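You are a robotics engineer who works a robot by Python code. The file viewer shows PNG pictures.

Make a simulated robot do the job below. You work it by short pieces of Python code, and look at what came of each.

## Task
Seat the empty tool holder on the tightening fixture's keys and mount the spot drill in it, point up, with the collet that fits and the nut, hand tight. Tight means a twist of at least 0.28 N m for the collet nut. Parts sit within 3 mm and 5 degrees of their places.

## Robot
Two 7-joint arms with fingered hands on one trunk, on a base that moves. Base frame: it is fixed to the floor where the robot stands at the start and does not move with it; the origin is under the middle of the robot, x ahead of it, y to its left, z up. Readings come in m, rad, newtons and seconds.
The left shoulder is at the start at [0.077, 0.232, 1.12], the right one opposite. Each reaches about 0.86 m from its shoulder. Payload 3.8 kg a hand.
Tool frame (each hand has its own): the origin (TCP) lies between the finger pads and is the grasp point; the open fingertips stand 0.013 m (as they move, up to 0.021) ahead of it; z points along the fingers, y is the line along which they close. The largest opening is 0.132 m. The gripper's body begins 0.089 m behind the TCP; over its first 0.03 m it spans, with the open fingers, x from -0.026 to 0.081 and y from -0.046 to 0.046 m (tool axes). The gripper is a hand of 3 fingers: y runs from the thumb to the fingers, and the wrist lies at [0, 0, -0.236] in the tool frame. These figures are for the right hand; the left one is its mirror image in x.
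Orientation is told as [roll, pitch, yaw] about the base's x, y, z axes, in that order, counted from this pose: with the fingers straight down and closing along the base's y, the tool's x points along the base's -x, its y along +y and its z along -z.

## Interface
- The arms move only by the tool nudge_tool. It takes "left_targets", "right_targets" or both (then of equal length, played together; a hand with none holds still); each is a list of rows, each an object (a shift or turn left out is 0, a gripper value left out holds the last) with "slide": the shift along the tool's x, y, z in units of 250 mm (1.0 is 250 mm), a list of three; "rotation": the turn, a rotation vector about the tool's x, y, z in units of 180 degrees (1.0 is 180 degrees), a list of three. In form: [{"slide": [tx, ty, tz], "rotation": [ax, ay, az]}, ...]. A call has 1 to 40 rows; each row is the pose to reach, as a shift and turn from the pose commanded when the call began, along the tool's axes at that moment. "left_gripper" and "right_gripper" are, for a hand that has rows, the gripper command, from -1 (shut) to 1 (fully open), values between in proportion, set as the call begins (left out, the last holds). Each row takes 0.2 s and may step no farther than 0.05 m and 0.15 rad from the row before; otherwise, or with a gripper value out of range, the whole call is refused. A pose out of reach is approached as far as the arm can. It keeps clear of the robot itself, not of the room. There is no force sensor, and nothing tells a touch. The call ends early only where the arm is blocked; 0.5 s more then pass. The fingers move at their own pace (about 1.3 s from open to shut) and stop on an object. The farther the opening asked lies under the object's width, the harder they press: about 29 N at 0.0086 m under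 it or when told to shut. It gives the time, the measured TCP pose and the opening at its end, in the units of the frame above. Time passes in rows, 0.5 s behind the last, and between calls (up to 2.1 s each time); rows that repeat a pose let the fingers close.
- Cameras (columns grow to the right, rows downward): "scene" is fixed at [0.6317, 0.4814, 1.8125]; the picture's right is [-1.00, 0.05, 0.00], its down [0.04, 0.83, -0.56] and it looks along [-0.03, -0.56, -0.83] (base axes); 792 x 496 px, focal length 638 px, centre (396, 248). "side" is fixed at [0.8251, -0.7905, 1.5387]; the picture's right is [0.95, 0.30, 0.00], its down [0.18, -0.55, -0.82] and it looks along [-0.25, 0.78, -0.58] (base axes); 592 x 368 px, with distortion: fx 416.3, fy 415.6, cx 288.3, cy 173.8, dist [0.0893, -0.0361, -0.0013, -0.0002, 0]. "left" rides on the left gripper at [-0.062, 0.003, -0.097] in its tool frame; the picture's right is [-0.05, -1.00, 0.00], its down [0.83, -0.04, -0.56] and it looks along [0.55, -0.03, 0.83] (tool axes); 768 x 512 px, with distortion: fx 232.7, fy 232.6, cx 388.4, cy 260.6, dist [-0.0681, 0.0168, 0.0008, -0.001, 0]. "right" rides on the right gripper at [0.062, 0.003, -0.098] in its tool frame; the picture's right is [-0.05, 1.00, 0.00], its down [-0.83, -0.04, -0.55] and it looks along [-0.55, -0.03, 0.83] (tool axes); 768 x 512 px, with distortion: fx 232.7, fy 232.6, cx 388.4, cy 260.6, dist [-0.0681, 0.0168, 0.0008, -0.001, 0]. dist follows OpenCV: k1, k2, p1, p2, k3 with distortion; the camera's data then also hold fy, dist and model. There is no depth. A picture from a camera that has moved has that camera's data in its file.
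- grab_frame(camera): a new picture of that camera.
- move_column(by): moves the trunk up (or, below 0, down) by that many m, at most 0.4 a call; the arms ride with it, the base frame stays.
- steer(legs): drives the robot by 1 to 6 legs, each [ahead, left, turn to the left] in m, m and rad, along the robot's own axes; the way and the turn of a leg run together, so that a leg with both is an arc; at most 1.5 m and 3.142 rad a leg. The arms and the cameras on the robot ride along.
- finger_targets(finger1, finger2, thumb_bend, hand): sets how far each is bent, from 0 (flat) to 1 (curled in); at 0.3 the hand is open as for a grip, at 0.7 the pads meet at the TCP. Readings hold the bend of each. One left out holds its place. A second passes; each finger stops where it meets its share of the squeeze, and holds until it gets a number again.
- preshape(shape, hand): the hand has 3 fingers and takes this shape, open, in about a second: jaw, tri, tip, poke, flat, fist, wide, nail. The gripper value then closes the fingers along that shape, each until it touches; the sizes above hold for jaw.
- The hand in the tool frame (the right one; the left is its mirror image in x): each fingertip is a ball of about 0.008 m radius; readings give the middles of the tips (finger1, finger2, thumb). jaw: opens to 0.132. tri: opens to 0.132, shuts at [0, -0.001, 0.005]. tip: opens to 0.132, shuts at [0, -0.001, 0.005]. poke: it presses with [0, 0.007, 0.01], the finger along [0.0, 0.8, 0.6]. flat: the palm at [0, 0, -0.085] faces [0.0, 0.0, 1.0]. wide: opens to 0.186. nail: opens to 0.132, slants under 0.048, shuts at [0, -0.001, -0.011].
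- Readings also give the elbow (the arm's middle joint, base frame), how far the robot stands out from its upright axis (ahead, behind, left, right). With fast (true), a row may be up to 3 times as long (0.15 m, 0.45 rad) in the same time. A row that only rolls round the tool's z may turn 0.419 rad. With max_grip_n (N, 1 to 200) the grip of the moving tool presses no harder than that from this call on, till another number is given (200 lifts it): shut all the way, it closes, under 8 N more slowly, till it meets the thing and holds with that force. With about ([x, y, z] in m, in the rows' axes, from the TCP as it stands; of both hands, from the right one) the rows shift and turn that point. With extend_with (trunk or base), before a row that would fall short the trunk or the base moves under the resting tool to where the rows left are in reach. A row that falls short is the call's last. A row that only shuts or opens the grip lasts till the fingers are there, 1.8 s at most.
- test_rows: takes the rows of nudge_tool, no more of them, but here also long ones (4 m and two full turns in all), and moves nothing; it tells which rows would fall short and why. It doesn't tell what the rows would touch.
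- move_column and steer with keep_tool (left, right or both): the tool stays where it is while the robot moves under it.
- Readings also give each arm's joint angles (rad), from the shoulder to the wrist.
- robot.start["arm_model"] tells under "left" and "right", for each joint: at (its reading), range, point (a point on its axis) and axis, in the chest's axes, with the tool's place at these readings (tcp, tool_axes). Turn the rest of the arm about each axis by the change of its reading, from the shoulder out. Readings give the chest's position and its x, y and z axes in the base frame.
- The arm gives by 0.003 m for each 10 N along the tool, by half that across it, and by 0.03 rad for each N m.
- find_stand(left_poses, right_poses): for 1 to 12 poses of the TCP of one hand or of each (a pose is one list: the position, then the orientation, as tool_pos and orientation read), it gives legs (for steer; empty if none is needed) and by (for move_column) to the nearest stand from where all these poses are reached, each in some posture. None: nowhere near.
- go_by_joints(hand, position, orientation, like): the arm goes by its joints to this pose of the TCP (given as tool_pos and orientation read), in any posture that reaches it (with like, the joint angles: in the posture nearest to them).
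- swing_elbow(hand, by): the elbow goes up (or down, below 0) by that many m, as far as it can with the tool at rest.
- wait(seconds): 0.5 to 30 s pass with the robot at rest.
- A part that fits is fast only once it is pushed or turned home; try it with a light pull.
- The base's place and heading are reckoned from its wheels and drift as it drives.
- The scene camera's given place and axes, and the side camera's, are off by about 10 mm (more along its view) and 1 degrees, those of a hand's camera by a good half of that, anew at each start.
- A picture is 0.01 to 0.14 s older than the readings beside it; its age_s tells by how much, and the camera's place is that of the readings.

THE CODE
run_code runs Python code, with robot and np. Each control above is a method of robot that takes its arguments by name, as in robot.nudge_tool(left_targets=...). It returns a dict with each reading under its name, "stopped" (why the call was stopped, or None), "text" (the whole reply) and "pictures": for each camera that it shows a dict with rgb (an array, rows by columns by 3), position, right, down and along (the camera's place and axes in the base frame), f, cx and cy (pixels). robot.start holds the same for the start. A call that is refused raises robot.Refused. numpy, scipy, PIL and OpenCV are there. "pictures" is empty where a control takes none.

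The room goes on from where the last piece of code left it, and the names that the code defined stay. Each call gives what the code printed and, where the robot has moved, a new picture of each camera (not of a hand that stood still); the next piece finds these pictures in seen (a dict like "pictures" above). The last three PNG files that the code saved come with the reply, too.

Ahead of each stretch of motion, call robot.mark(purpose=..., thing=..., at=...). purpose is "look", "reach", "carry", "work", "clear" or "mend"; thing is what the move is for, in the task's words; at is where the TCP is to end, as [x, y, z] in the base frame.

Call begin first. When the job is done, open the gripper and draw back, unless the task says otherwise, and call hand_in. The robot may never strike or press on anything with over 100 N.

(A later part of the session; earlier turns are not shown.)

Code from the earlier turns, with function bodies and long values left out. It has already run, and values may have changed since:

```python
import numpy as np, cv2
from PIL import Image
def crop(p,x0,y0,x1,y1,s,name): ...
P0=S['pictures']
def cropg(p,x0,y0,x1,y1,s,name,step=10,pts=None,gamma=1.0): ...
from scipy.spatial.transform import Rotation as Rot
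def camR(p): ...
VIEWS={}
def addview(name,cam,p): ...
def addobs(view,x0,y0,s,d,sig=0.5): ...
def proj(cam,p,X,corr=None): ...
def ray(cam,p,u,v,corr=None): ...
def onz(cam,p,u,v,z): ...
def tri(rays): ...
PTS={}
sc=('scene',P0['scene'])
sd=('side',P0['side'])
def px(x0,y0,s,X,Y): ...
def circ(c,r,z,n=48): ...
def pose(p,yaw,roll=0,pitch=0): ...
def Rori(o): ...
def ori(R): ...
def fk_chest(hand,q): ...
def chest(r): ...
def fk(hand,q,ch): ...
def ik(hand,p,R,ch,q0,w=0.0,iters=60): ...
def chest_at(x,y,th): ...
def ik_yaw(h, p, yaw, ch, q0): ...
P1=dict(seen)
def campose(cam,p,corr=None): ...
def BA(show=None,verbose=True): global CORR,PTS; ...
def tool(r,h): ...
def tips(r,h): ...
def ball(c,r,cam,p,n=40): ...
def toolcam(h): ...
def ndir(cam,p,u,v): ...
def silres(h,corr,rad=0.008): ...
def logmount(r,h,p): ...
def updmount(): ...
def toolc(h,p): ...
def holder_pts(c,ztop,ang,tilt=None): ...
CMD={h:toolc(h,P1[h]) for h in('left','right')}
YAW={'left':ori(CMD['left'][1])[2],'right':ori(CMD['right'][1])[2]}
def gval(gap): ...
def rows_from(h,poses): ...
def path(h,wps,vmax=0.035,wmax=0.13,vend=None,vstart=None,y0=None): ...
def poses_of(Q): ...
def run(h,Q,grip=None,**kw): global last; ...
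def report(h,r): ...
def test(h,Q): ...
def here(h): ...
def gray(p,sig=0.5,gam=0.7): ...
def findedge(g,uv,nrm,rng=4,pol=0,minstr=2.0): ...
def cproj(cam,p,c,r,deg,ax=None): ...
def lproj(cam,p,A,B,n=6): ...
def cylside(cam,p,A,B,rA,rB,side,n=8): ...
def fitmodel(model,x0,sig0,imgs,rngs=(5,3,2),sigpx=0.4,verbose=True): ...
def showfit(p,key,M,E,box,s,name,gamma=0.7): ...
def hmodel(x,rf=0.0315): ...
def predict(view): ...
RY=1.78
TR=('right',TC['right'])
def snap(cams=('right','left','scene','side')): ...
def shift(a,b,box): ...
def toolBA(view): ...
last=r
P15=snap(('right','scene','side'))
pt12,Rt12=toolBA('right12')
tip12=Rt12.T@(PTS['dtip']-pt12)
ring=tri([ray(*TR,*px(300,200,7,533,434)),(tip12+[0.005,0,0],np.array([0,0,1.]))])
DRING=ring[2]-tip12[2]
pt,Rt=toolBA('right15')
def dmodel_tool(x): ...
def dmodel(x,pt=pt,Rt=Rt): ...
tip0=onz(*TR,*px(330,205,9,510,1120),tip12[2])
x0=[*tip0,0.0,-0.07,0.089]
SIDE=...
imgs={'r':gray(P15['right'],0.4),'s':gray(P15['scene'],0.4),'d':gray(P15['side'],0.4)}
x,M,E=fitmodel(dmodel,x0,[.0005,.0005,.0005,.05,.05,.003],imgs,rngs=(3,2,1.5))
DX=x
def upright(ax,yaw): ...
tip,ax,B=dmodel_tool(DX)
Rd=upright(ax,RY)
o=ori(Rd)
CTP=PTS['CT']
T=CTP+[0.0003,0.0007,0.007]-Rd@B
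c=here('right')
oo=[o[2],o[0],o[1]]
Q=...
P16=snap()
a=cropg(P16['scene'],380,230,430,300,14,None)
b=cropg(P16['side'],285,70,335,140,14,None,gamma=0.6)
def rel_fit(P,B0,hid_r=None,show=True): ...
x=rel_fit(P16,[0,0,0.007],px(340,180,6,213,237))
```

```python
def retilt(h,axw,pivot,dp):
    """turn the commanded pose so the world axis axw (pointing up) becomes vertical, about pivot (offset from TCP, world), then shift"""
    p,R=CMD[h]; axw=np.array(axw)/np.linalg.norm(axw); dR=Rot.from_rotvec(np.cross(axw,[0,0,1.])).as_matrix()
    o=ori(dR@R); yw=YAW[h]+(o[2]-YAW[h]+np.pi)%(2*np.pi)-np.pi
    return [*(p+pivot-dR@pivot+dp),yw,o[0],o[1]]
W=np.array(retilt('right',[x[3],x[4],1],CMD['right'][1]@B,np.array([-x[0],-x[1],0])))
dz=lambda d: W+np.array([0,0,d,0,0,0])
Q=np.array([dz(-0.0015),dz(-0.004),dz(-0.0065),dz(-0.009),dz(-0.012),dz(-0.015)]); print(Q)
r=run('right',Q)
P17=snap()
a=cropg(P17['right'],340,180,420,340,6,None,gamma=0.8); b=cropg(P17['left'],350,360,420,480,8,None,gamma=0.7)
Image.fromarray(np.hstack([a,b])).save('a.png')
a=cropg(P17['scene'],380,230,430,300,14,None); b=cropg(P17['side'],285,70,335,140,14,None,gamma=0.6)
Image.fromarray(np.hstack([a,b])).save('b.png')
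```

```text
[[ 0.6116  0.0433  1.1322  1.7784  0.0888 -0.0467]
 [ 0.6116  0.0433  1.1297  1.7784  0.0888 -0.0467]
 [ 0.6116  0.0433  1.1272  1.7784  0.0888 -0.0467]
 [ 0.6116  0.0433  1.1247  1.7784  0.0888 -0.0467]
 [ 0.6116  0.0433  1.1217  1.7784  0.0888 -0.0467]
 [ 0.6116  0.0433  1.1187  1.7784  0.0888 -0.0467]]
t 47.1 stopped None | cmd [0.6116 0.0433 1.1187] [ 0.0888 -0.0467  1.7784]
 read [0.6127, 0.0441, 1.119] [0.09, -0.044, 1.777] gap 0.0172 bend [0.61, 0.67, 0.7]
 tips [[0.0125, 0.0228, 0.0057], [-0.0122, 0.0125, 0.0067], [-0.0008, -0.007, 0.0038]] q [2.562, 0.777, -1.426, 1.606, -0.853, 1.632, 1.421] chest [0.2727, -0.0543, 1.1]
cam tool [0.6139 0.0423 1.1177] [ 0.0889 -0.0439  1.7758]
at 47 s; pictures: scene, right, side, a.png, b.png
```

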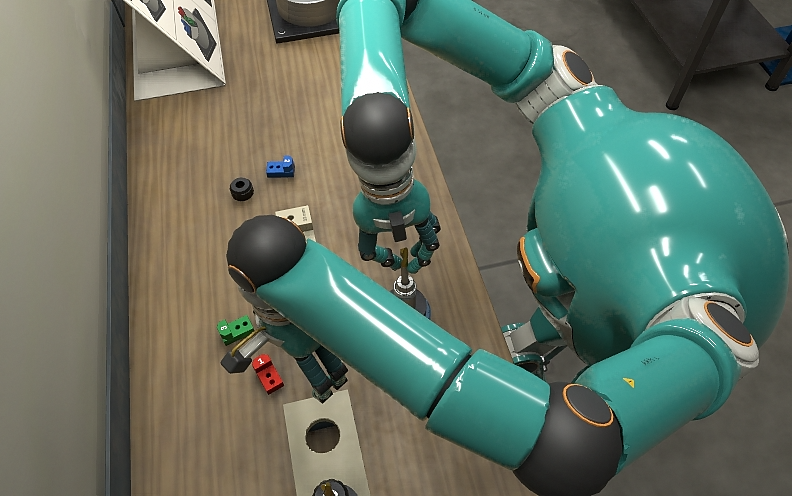

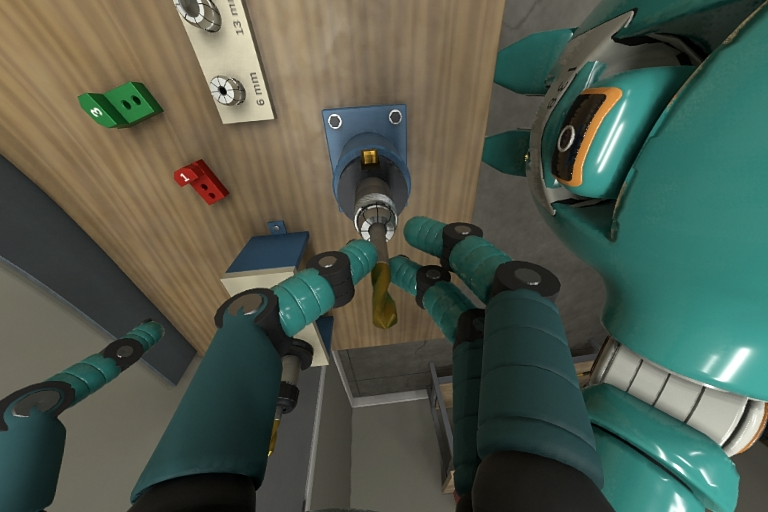

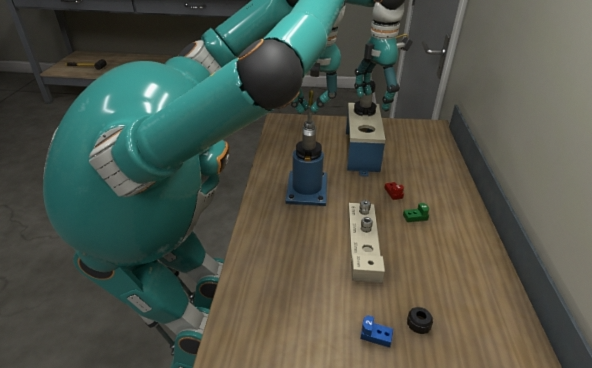

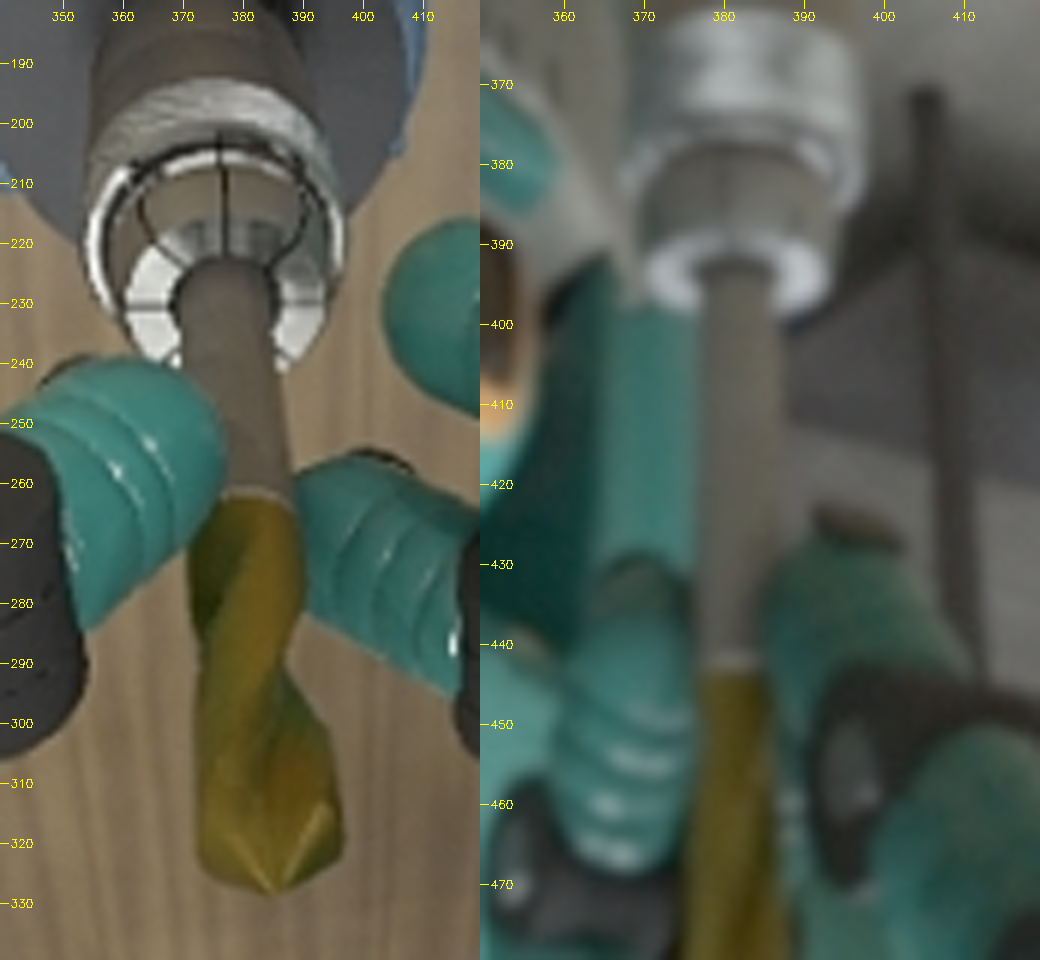

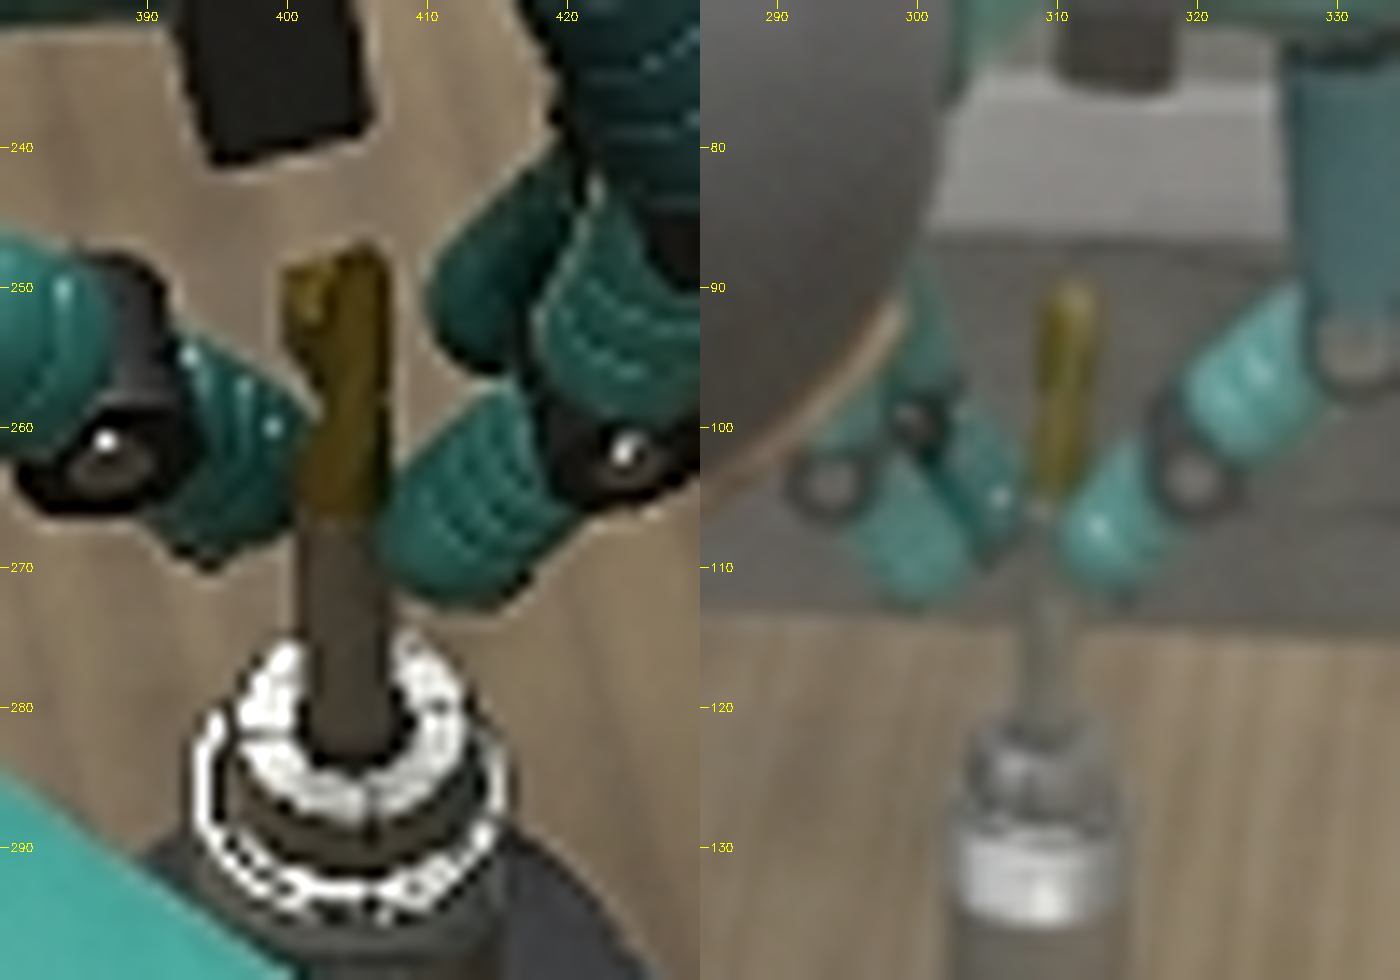

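```python
def axis_fit(P,hid_r,hi,name='a.png'):
    cams={'r':('right',P['right']),'l':VIEWS['left5'],'s':sc}
    imgs={'r':gray(P['right'],0.4),'l':gray(P['left'],0.4),'s':gray(P['scene'],0.4)}
    azs={k:np.degrees(np.arctan2(*(campose(*c)[0]-CTP)[[1,0]])) for k,c in cams.items()}
    def model(x):
        B=CTP+[x[0],x[1],0]; ax=np.array([x[2],x[3],1.]); ax/=np.linalg.norm(ax); M=[]
        for i,(k,cam) in enumerate(cams.items()):
            o=x[4+2*i:6+2*i]; a=azs[k]; L=[]
            L.append((*cproj(*cam,CTP,[0.0109,0.0112,0.0108][i],a+np.arange(-110,111,10)),-1))
            if k!='l': L.append((*cproj(*cam,CTP,0.0061 if k=='r' else 0.0056,a+np.arange(-70,71,10)),1))
            rr=[0.005,0.005,0.0047][i]
            for s in(1,-1): L.append((*cylside(*cam,B+ax*hi[k][0],B+ax*hi[k][1],rr,rr,s,10),0))
            M+= [(k,uv+o,n,p) for uv,n,p in L]
        return M
    x0=np.array([0,0,0,0]+[0]*6,float); x0[4:6]=np.array(hid_r)-proj(*cams['r'],CTP)
    x,M,E=fitmodel(model,x0,[.0005,.0005,.04,.04,1,1,.5,.5,.3,.3],imgs,rngs=(2.5,2,1.5))
    a=showfit(P['right'],'r',M,E,(350,190,405,270),12,None,0.8); b=showfit(P['left'],'l',M,E,(362,375,400,455),12,None,0.7); c=showfit(P['scene'],'s',M,E,(390,255,420,295),24,None,1.0)
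    Image.fromarray(np.hstack([a,b,c])).save(name); return x
xa=axis_fit(P17,px(340,180,6,225,305),{'r':(0.004,0.016),'l':(0.006,0.028),'s':(0.014,0.028)})
print('offset at grip',xa[:2]+xa[2:4]*0.038)
```

```text
fit [ 0.0003 -0.0003  0.0268  0.0153 -2.629  -1.9152  0.441  -0.2496 -0.147   0.3069] 
 sd [0.0002 0.0003 0.012  0.0175 0.098  0.1222 0.1394 0.1342 0.082  0.0955] med res px 0.09
offset at grip [0.0013 0.0003]
at 47 s; pictures: a.png
```

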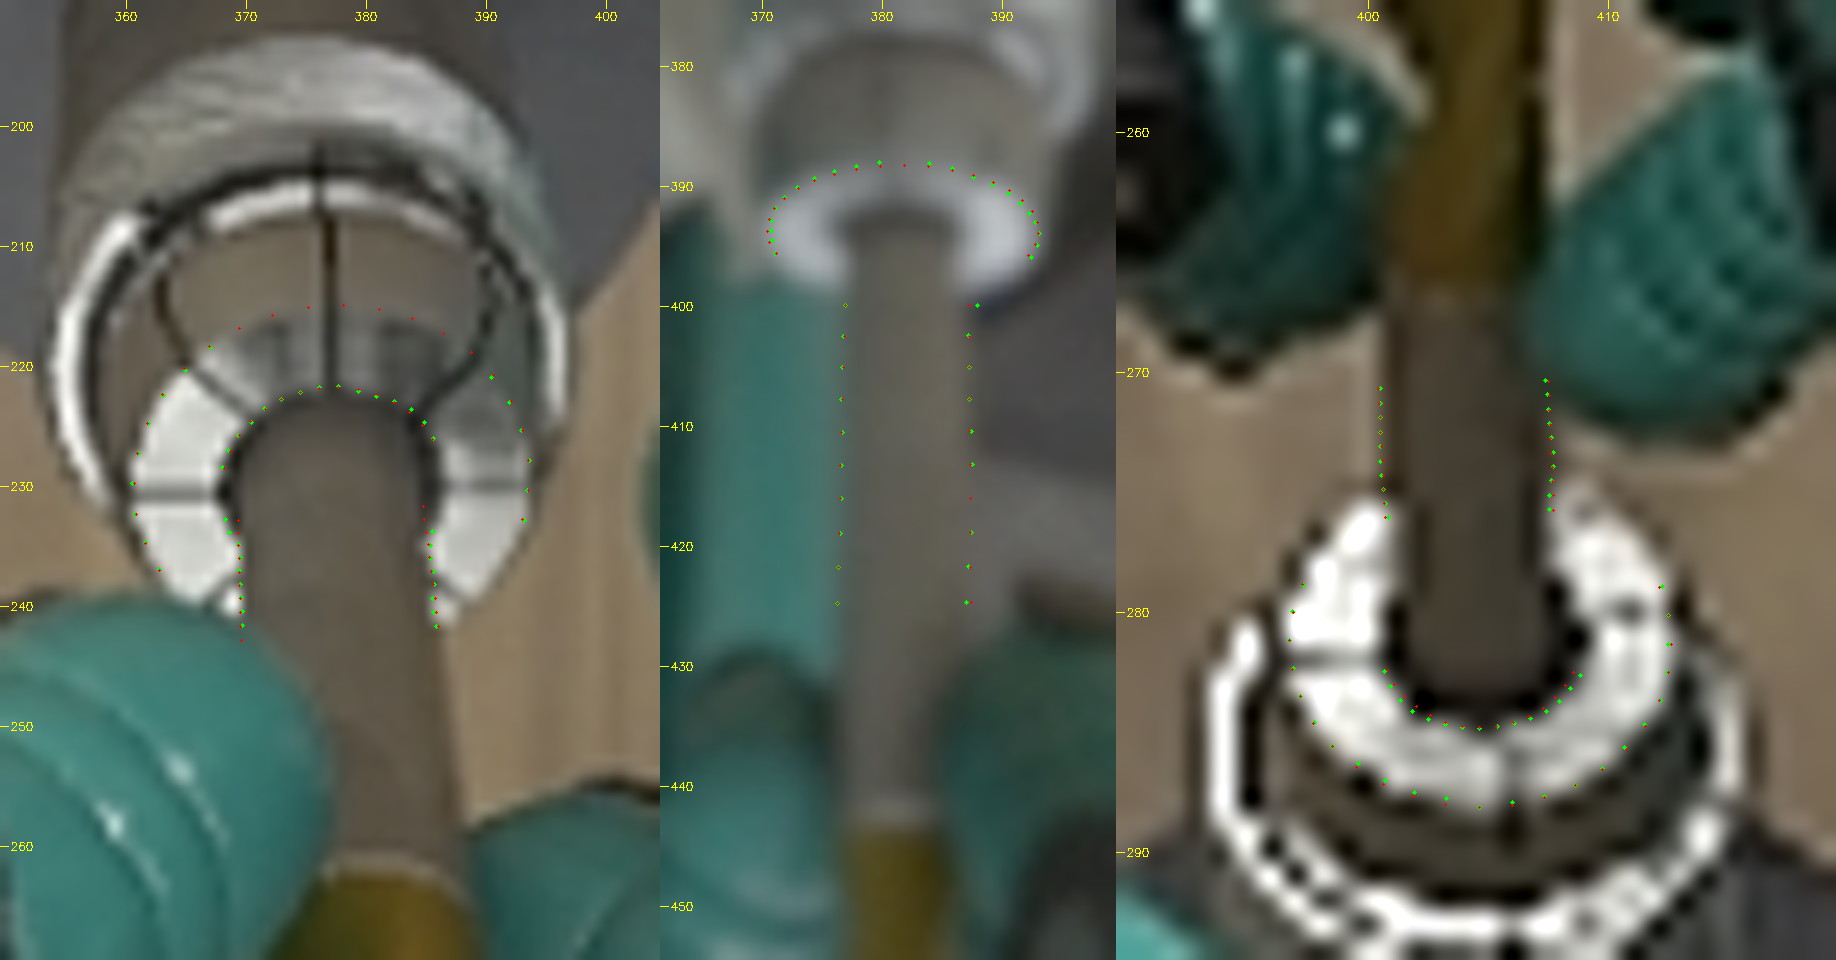

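```python
W=np.array(here('right'))+[-0.0012,-0.0002,0,0,0,0]
Q=np.array([dz(-d) for d in(0.002,0.006,0.010,0.014,0.018,0.0215,0.024,0.026)])
r=run('right',Q)
P18=snap()
a=cropg(P18['right'],340,180,420,340,6,None,gamma=0.8); b=cropg(P18['left'],350,360,420,480,8,None,gamma=0.7)
Image.fromarray(np.hstack([a,b])).save('a.png')
a=cropg(P18['scene'],380,230,430,300,14,None); b=cropg(P18['side'],285,70,335,140,14,None,gamma=0.6)
Image.fromarray(np.hstack([a,b])).save('b.png')
```

```text
t 49.0 stopped None | cmd [0.6104 0.0431 1.0927] [ 0.0888 -0.0467  1.7784]
 read [0.6099, 0.0442, 1.0933] [0.09, -0.044, 1.777] gap 0.017 bend [0.61, 0.67, 0.7]
 tips [[0.0125, 0.0228, 0.0057], [-0.0122, 0.0125, 0.0067], [-0.0008, -0.007, 0.0038]] q [2.538, 0.782, -1.457, 1.67, -0.874, 1.566, 1.435] chest [0.2726, -0.0551, 1.1009]
cam tool [0.6112 0.0435 1.0934] [ 0.0892 -0.0441  1.776 ]
at 49 s; pictures: scene, right, side, a.png, b.png
```

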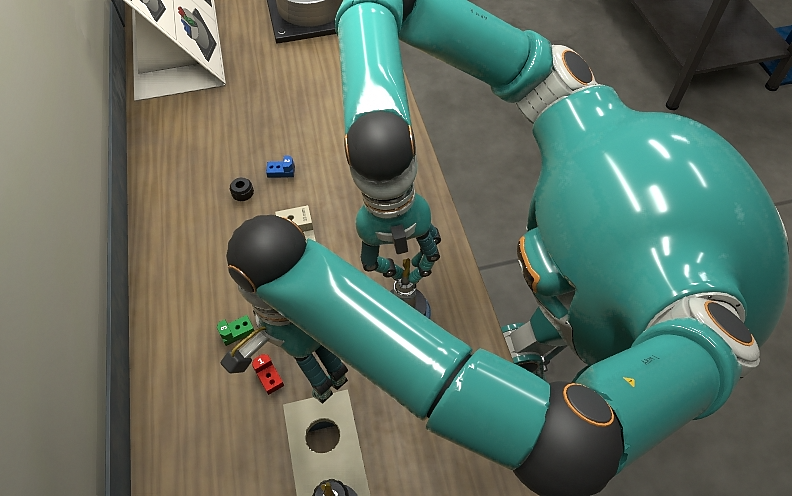

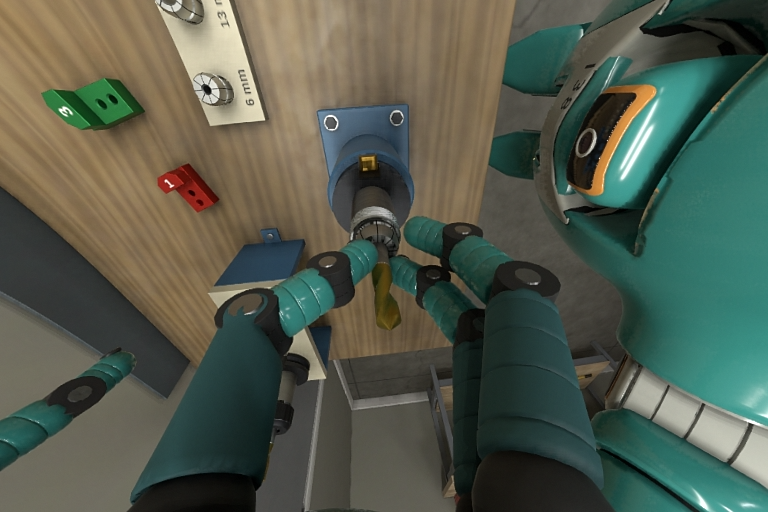

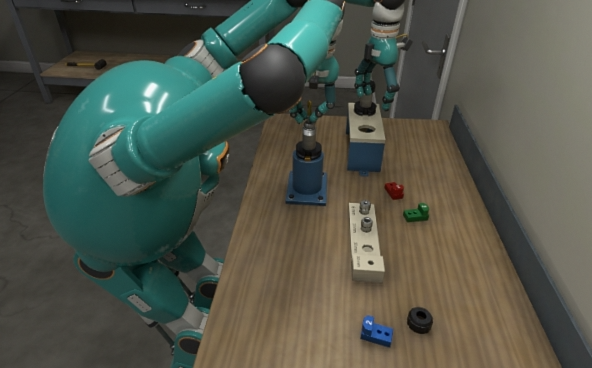

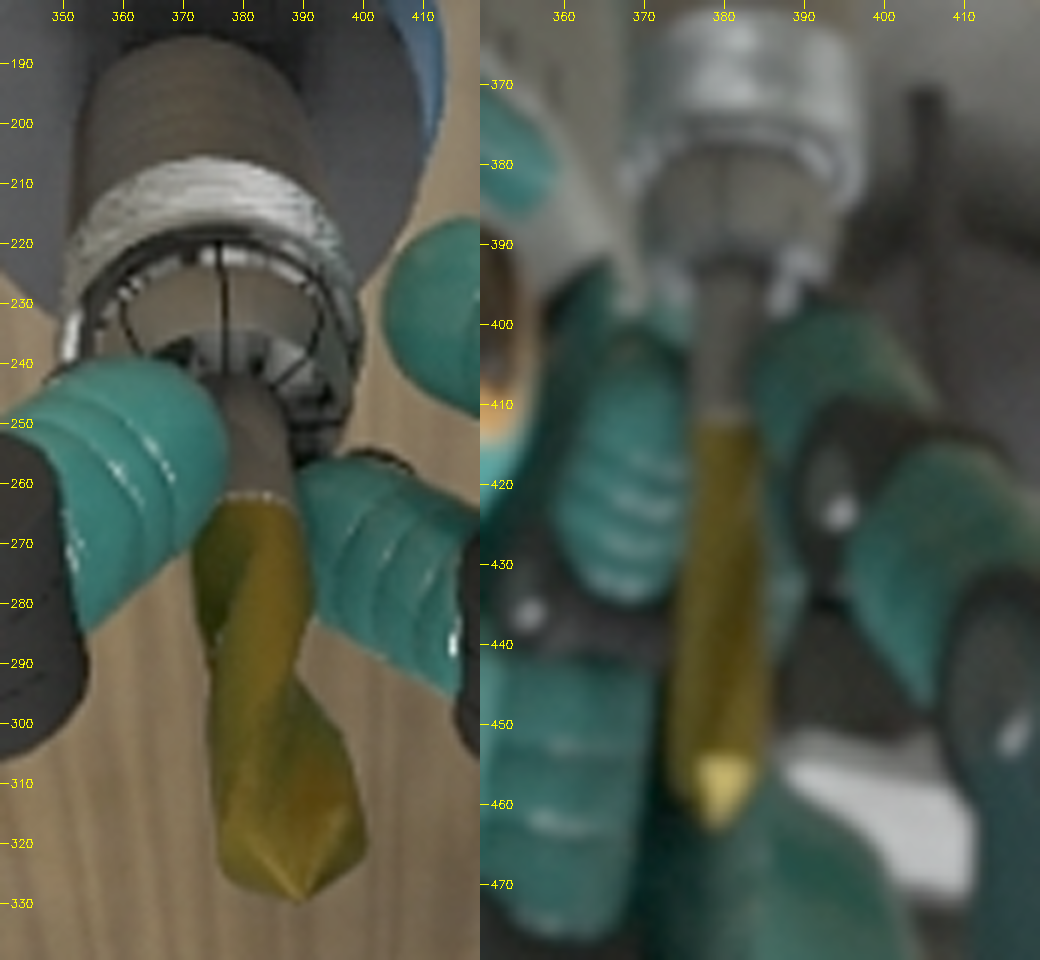

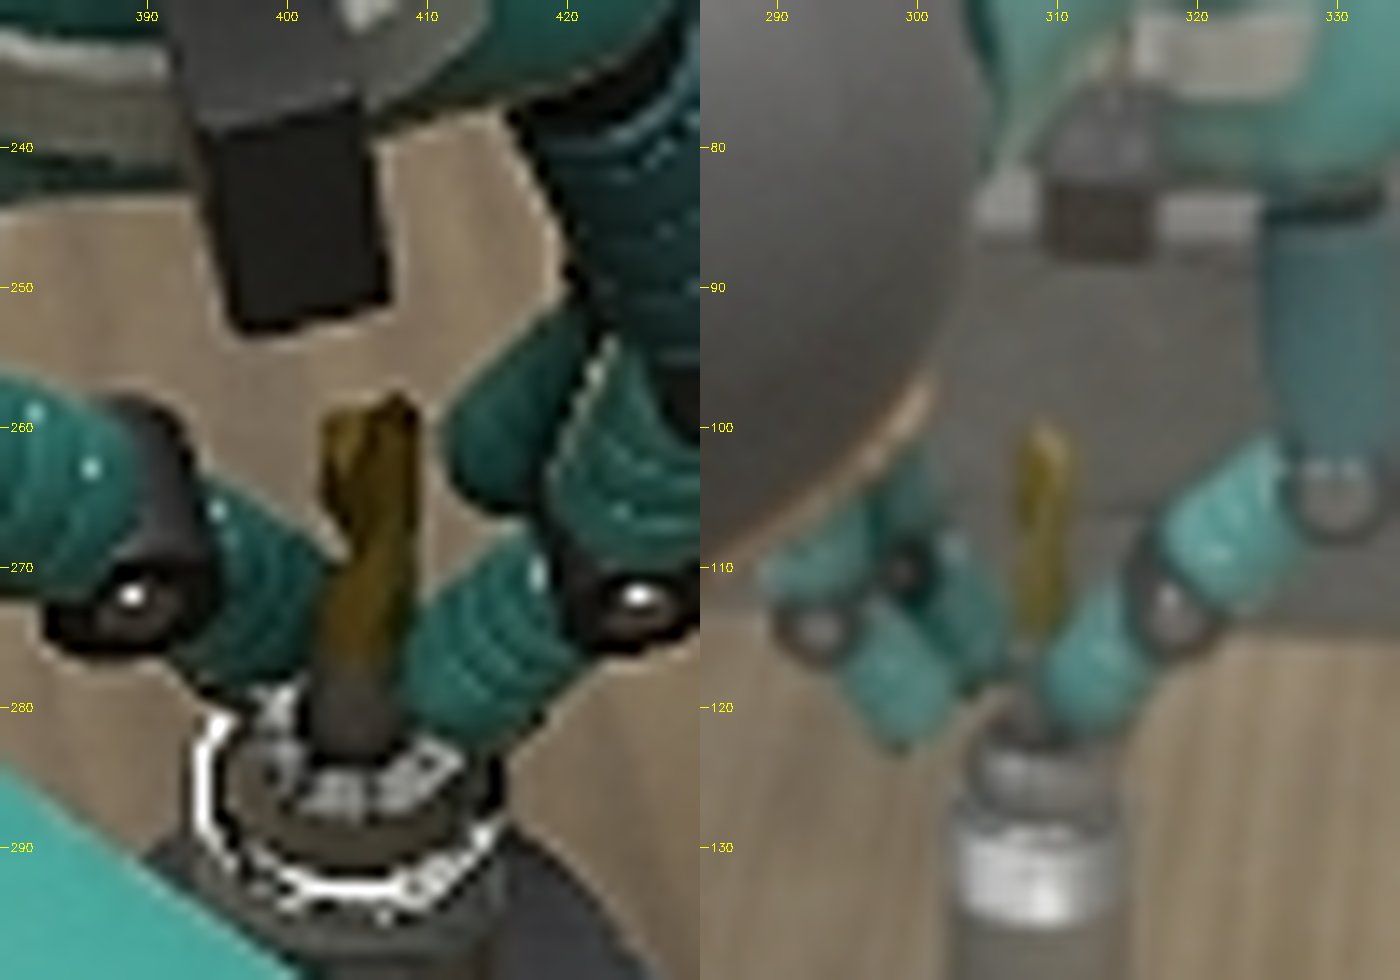

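```python
N=PTS['nut']; V=VIEWS['right15']
def nmodel(x):
    c=np.array([x[0],x[1],N[2]]); az=np.degrees(np.arctan2(*(campose(*V)[0]-c)[[1,0]]))
    return [('i',*cproj(*V,c,x[2],np.arange(0,360,12)),0),('i',*cproj(*V,c,x[3],np.arange(0,360,8)),0),('i',*cproj(*V,c-[0,0,x[4]],x[5],az+np.arange(-70,71,4)),1)]
xn,M,E=fitmodel(nmodel,[N[0],N[1],0.008,0.0175,0.024,0.021],[.001,.001,.001,.001,.002,.001],{'i':gray(P15['right'],0.4)},rngs=(4,3,2))
a=showfit(P15['right'],'i',M,E,(185,0,290,100),8,None,0.6)
pts=np.concatenate([proj(*V,circ(xn[:2],0.021,N[2]-d,60)) for d in(0.007,)])
b=cropg(P15['right'],185,0,290,100,8,None,gamma=0.6,pts=pts)
Image.fromarray(np.hstack([a,b])).save('a.png')
O=PTS['otip']; zt=PTS['htop'][2]
def nutring(c,ztop): return np.concatenate([circ(c,xn[3],ztop,30),circ(c,xn[5],ztop-xn[4],40)])
pts=nutring(O,zt+0.016)
a=cropg(P1['left'],120,85,240,180,7,None,gamma=0.6,pts=proj(*VIEWS['left1'],pts)); b=cropg(P0['side'],350,65,388,103,17,None,gamma=0.6,pts=proj(*sd,pts))
b=cv2.resize(b,(665,665)); Image.fromarray(np.hstack([a,b])).save('b.png')
```

```text
fit [ 0.9041 -0.2705  0.0087  0.017   0.0235  0.0208] 
 sd [0.     0.     0.     0.     0.0005 0.0001] med res px 0.13
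at 49 s; pictures: a.png, b.png
```

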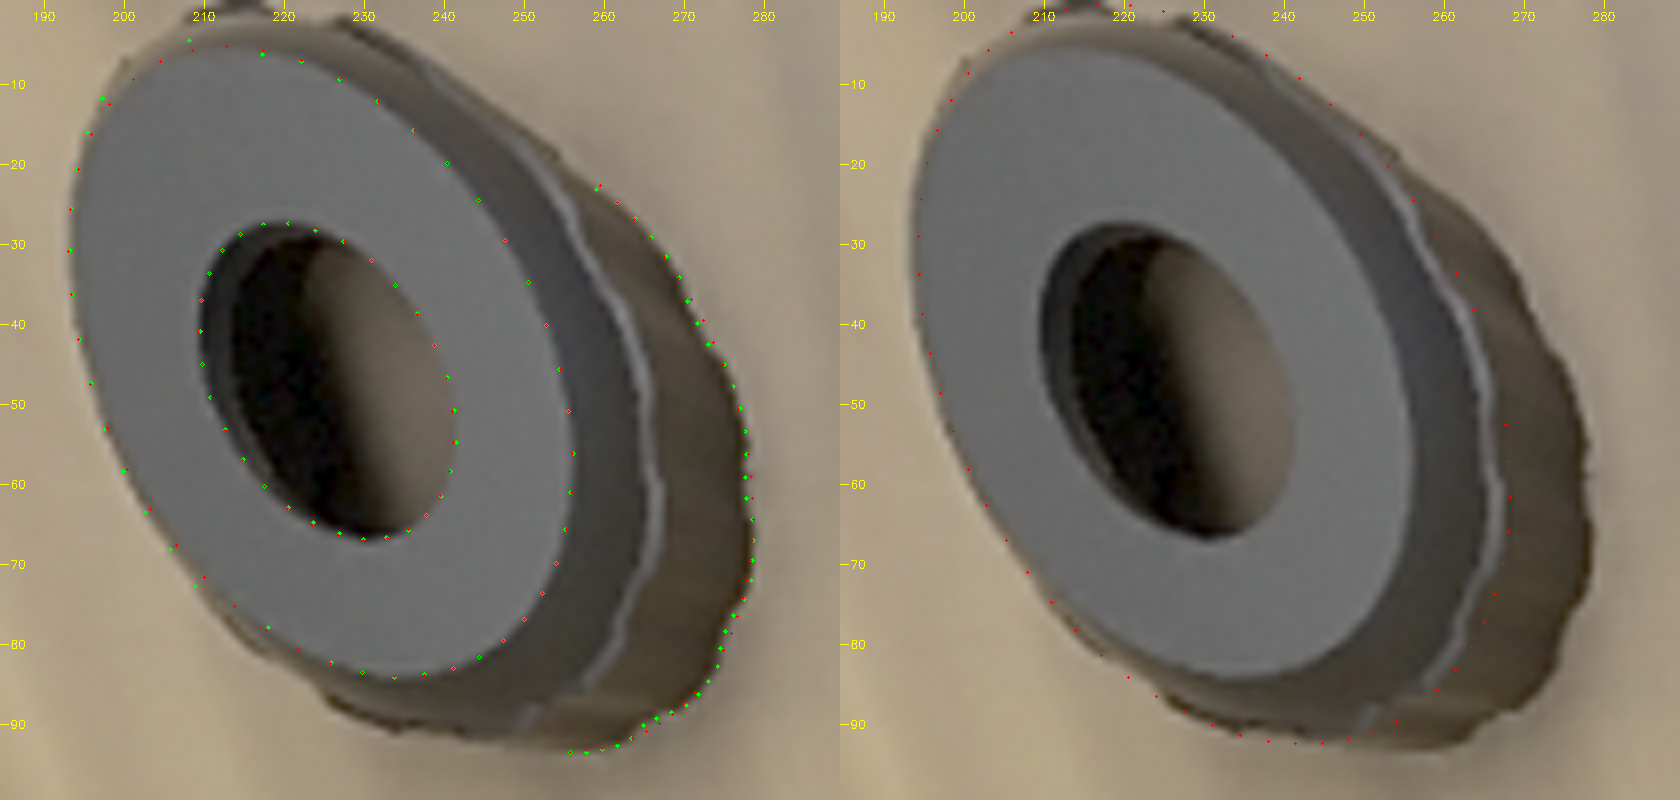

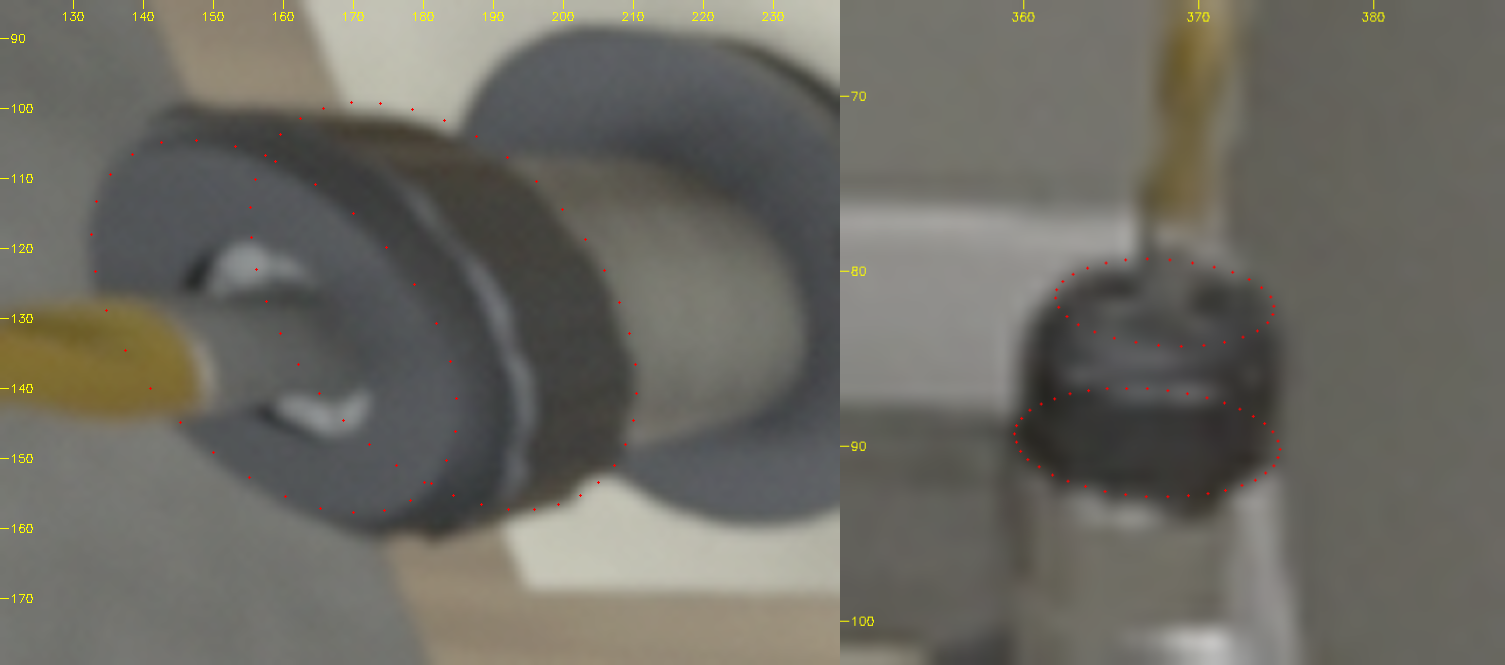

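```python
NC=xn[:2].copy(); NY=3.7
G=NC-(Rori([0,0,NY])@np.array([0,0.0009,0]))[:2]+[-0.0003,0.0006]
c=here('right'); e=CMD['right'][1][:2,0]; e=e/np.linalg.norm(e)
W1=[c[0]+0.035*e[0],c[1]+0.035*e[1],1.102,c[3]+0.1,c[4]*0.8,c[5]*0.8]
Q=path('right',[W1,[0.70,-0.095,1.085,2.4,0.02,-0.01],[0.872,-0.245,0.985,3.48],[G[0],G[1],0.94,NY-0.02],[G[0],G[1],0.898,NY]],vmax=0.03,wmax=0.14,vstart=0.008,vend=0.005)
print(Q[:,:4]); test('right',Q)
robot.mark(purpose='clear',thing='spot drill',at=[float(v) for v in W1[:3]])
r=run('right',[c],grip=gval(0.064),max_grip_n=200)
robot.mark(purpose='reach',thing='collet nut',at=[float(G[0]),float(G[1]),0.898])
r=run('right',Q)
P19=snap()
pts=np.concatenate([ball(np.array(c),0.008,*TR) for c in last['right_fingertips']])
cropg(P19['right'],270,190,480,330,6,'a.png',gamma=0.6,pts=pts)
a=cropg(P19['scene'],380,235,430,305,14,None); b=cropg(P19['side'],285,85,335,155,14,None,gamma=0.6); c=cropg(P19['left'],355,340,410,480,7,None,gamma=0.7)
Image.fromarray(np.hstack([a,b,c])).save('b.png')
```

```text
[[ 0.612   0.0319  1.0967  1.8077]
 [ 0.6165  0.0126  1.1018  1.8652]
 [ 0.6275 -0.0129  1.1011  1.9645]
 [ 0.6443 -0.0365  1.0982  2.0742]
 [ 0.6635 -0.0579  1.0942  2.1864]
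 [ 0.6837 -0.0783  1.0894  2.3019]
 [ 0.7036 -0.0988  1.0839  2.423 ]
 [ 0.7236 -0.1189  1.0772  2.5485]
 [ 0.7439 -0.1381  1.069   2.6757]
 [ 0.7643 -0.1565  1.0594  2.8037]
 [ 0.7848 -0.1741  1.0486  2.9316]
 [ 0.8051 -0.1911  1.0365  3.0588]
 [ 0.8251 -0.2075  1.0232  3.1845]
 [ 0.8448 -0.2233  1.0087  3.3079]
 [ 0.8638 -0.2384  0.9927  3.4278]
 [ 0.8821 -0.2529  0.9754  3.5421]
 [ 0.898  -0.2651  0.9565  3.639 ]
 [ 0.9033 -0.2691  0.9354  3.684 ]
 [ 0.9033 -0.2691  0.9179  3.6953]
 [ 0.9033 -0.2691  0.9054  3.6993]
 [ 0.9033 -0.2691  0.898   3.7   ]]
21 rows: every row is in reach
right fingertips at the last pose, as now bent (base frame): [[0.926, -0.282, 0.892], [0.9, -0.286, 0.891], [0.9, -0.263, 0.894]]
t 50.7 stopped None | cmd [0.6104 0.0431 1.0927] [ 0.0888 -0.0467  1.7784]
 read [0.6114, 0.0438, 1.0935] [0.09, -0.044, 1.777] gap 0.0643 bend [0.5, 0.5, 0.51]
 tips [[0.0126, 0.0411, 0.0059], [-0.0116, 0.0394, 0.0058], [-0.0005, -0.0409, 0.0038]] q [2.536, 0.782, -1.457, 1.672, -0.876, 1.564, 1.436] chest [0.2727, -0.0551, 1.1008]
t 55.4 stopped None | cmd [ 0.9033 -0.2691  0.898 ] [ 0.      0.     -2.5832]
 read [0.9051, -0.268, 0.8964] [-0.003, 0.0, -2.587] gap 0.0645 bend [0.5, 0.5, 0.51]
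 tips [[0.0119, 0.0401, 0.0049], [-0.0116, 0.0394, 0.0058], [-0.0005, -0.0409, 0.0038]] q [1.845, 1.213, -1.398, 1.246, -1.412, 1.504, -1.473] chest [0.272, -0.0553, 1.1036]
cam tool [ 0.9042 -0.2683  0.8963] [-0.0018  0.0009 -2.5896]
at 55 s; pictures: scene, right, side, a.png, b.png
```

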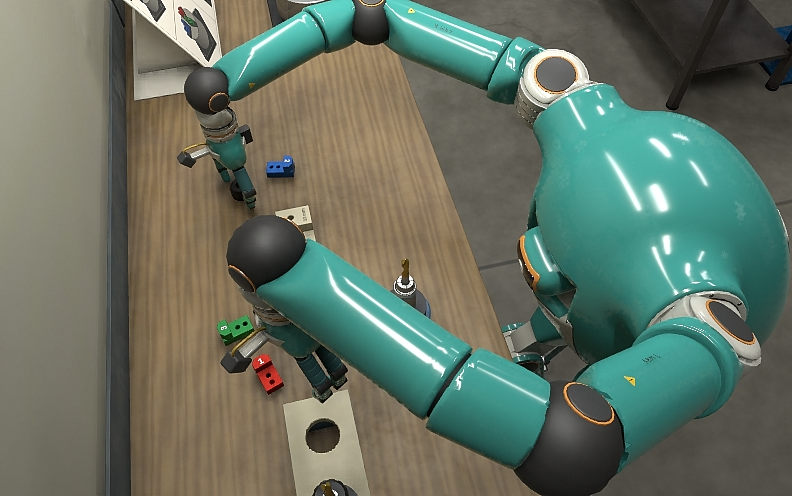

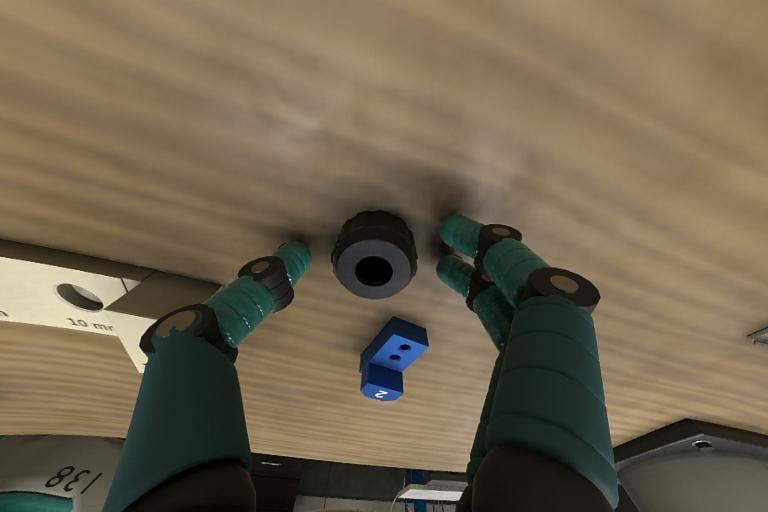

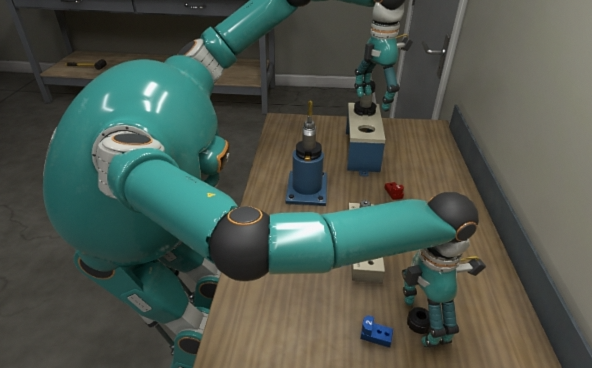

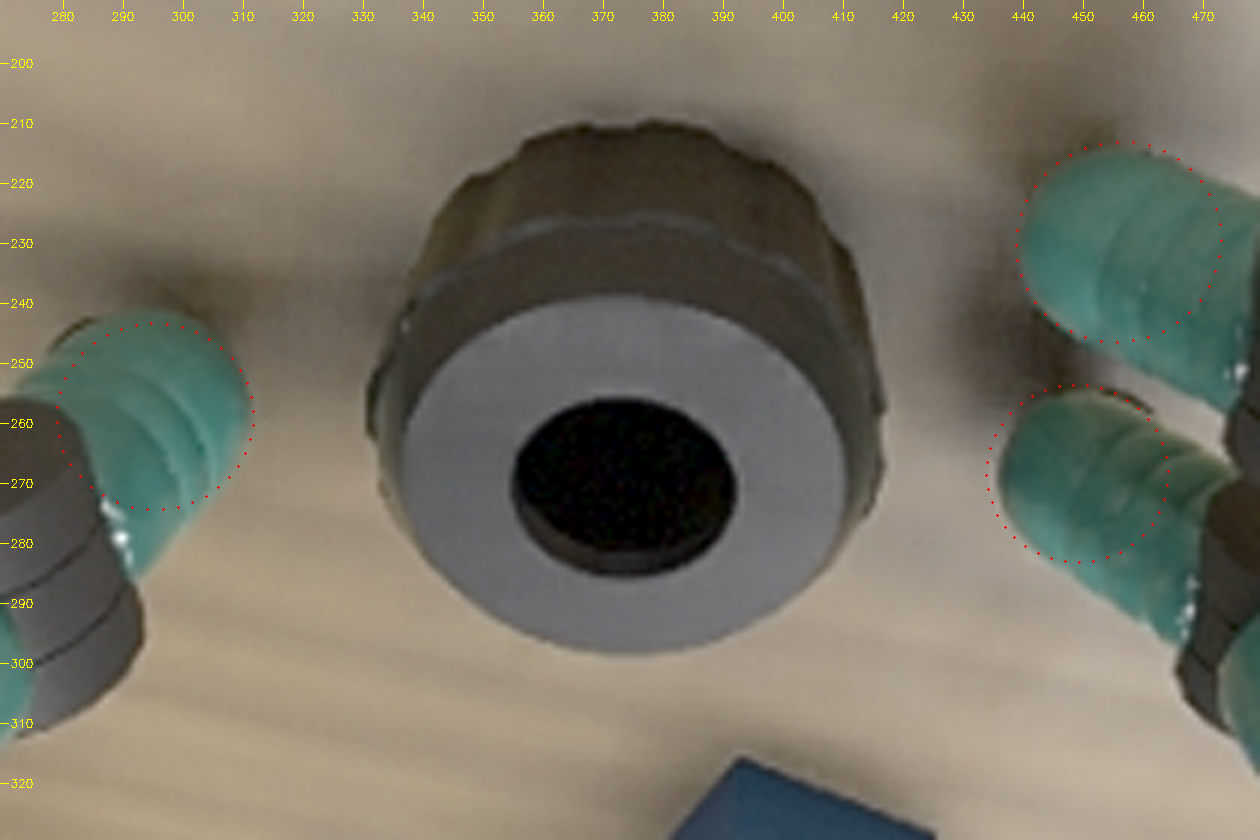

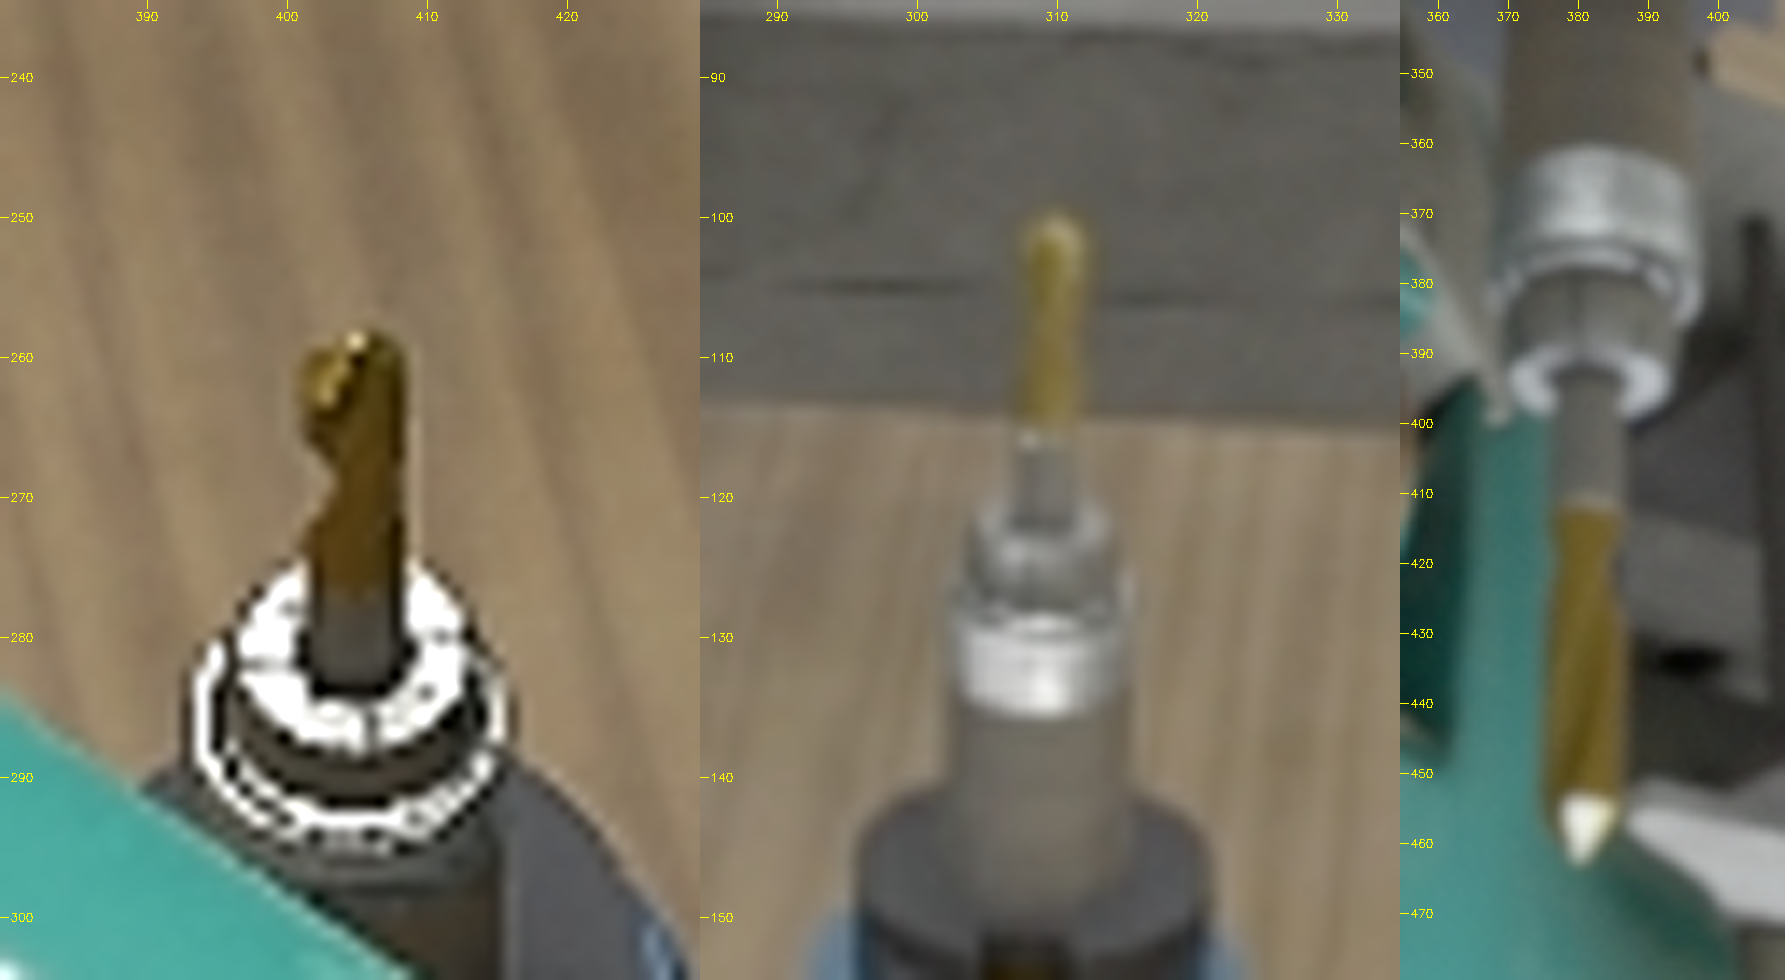

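```python
DTIP=tri([ray(*sc,*px(380,235,14,356,341)),ray(*sd,*px(285,85,14,355,212)),ray(*VIEWS['left5'],*px(355,340,7,181,860))]); print('drill tip',DTIP,DTIP-PTS['H'],'ref',PTS['otip'][2]-PTS['htop'][2])
def nut_tool(x,arcs=None):
    c=np.array(x[:3]); ax=np.array([x[3],x[4],1.]); ax/=np.linalg.norm(ax)
    a1,a2,a3=arcs or (np.arange(0,360,12),np.arange(0,360,8),np.arange(-50,51,3))
    M=[('i',*cproj(*TR,c,0.0087,a1,ax),0),('i',*cproj(*TR,c,0.017,a2,ax),0)]
    if len(a3): M.append(('i',*cproj(*TR,c+ax*x[5],0.0208,a3,ax),1))
    return M
c0=onz(*TR,*px(270,190,6,624,480),-0.009); print(c0)
NX,M,E=fitmodel(nut_tool,[*c0,0,0,0.0238],[.002,.002,.002,.005,.005,.001],{'i':gray(P19['right'],0.4,0.5)},rngs=(3,2,1.5))
showfit(P19['right'],'i',M,E,(320,195,430,310),8,'a.png',0.5)
```

```text
drill tip [0.6074 0.0494 1.1312] [-0.0002  0.0001  0.0681] ref 0.06702512897037516
[ 0.0002  0.0001 -0.009 ]
fit [-0.0006  0.0001 -0.0096  0.0024  0.0015  0.0237] 
 sd [0.0001 0.     0.0002 0.004  0.0037 0.0003] med res px 0.18
at 55 s; pictures: a.png
```

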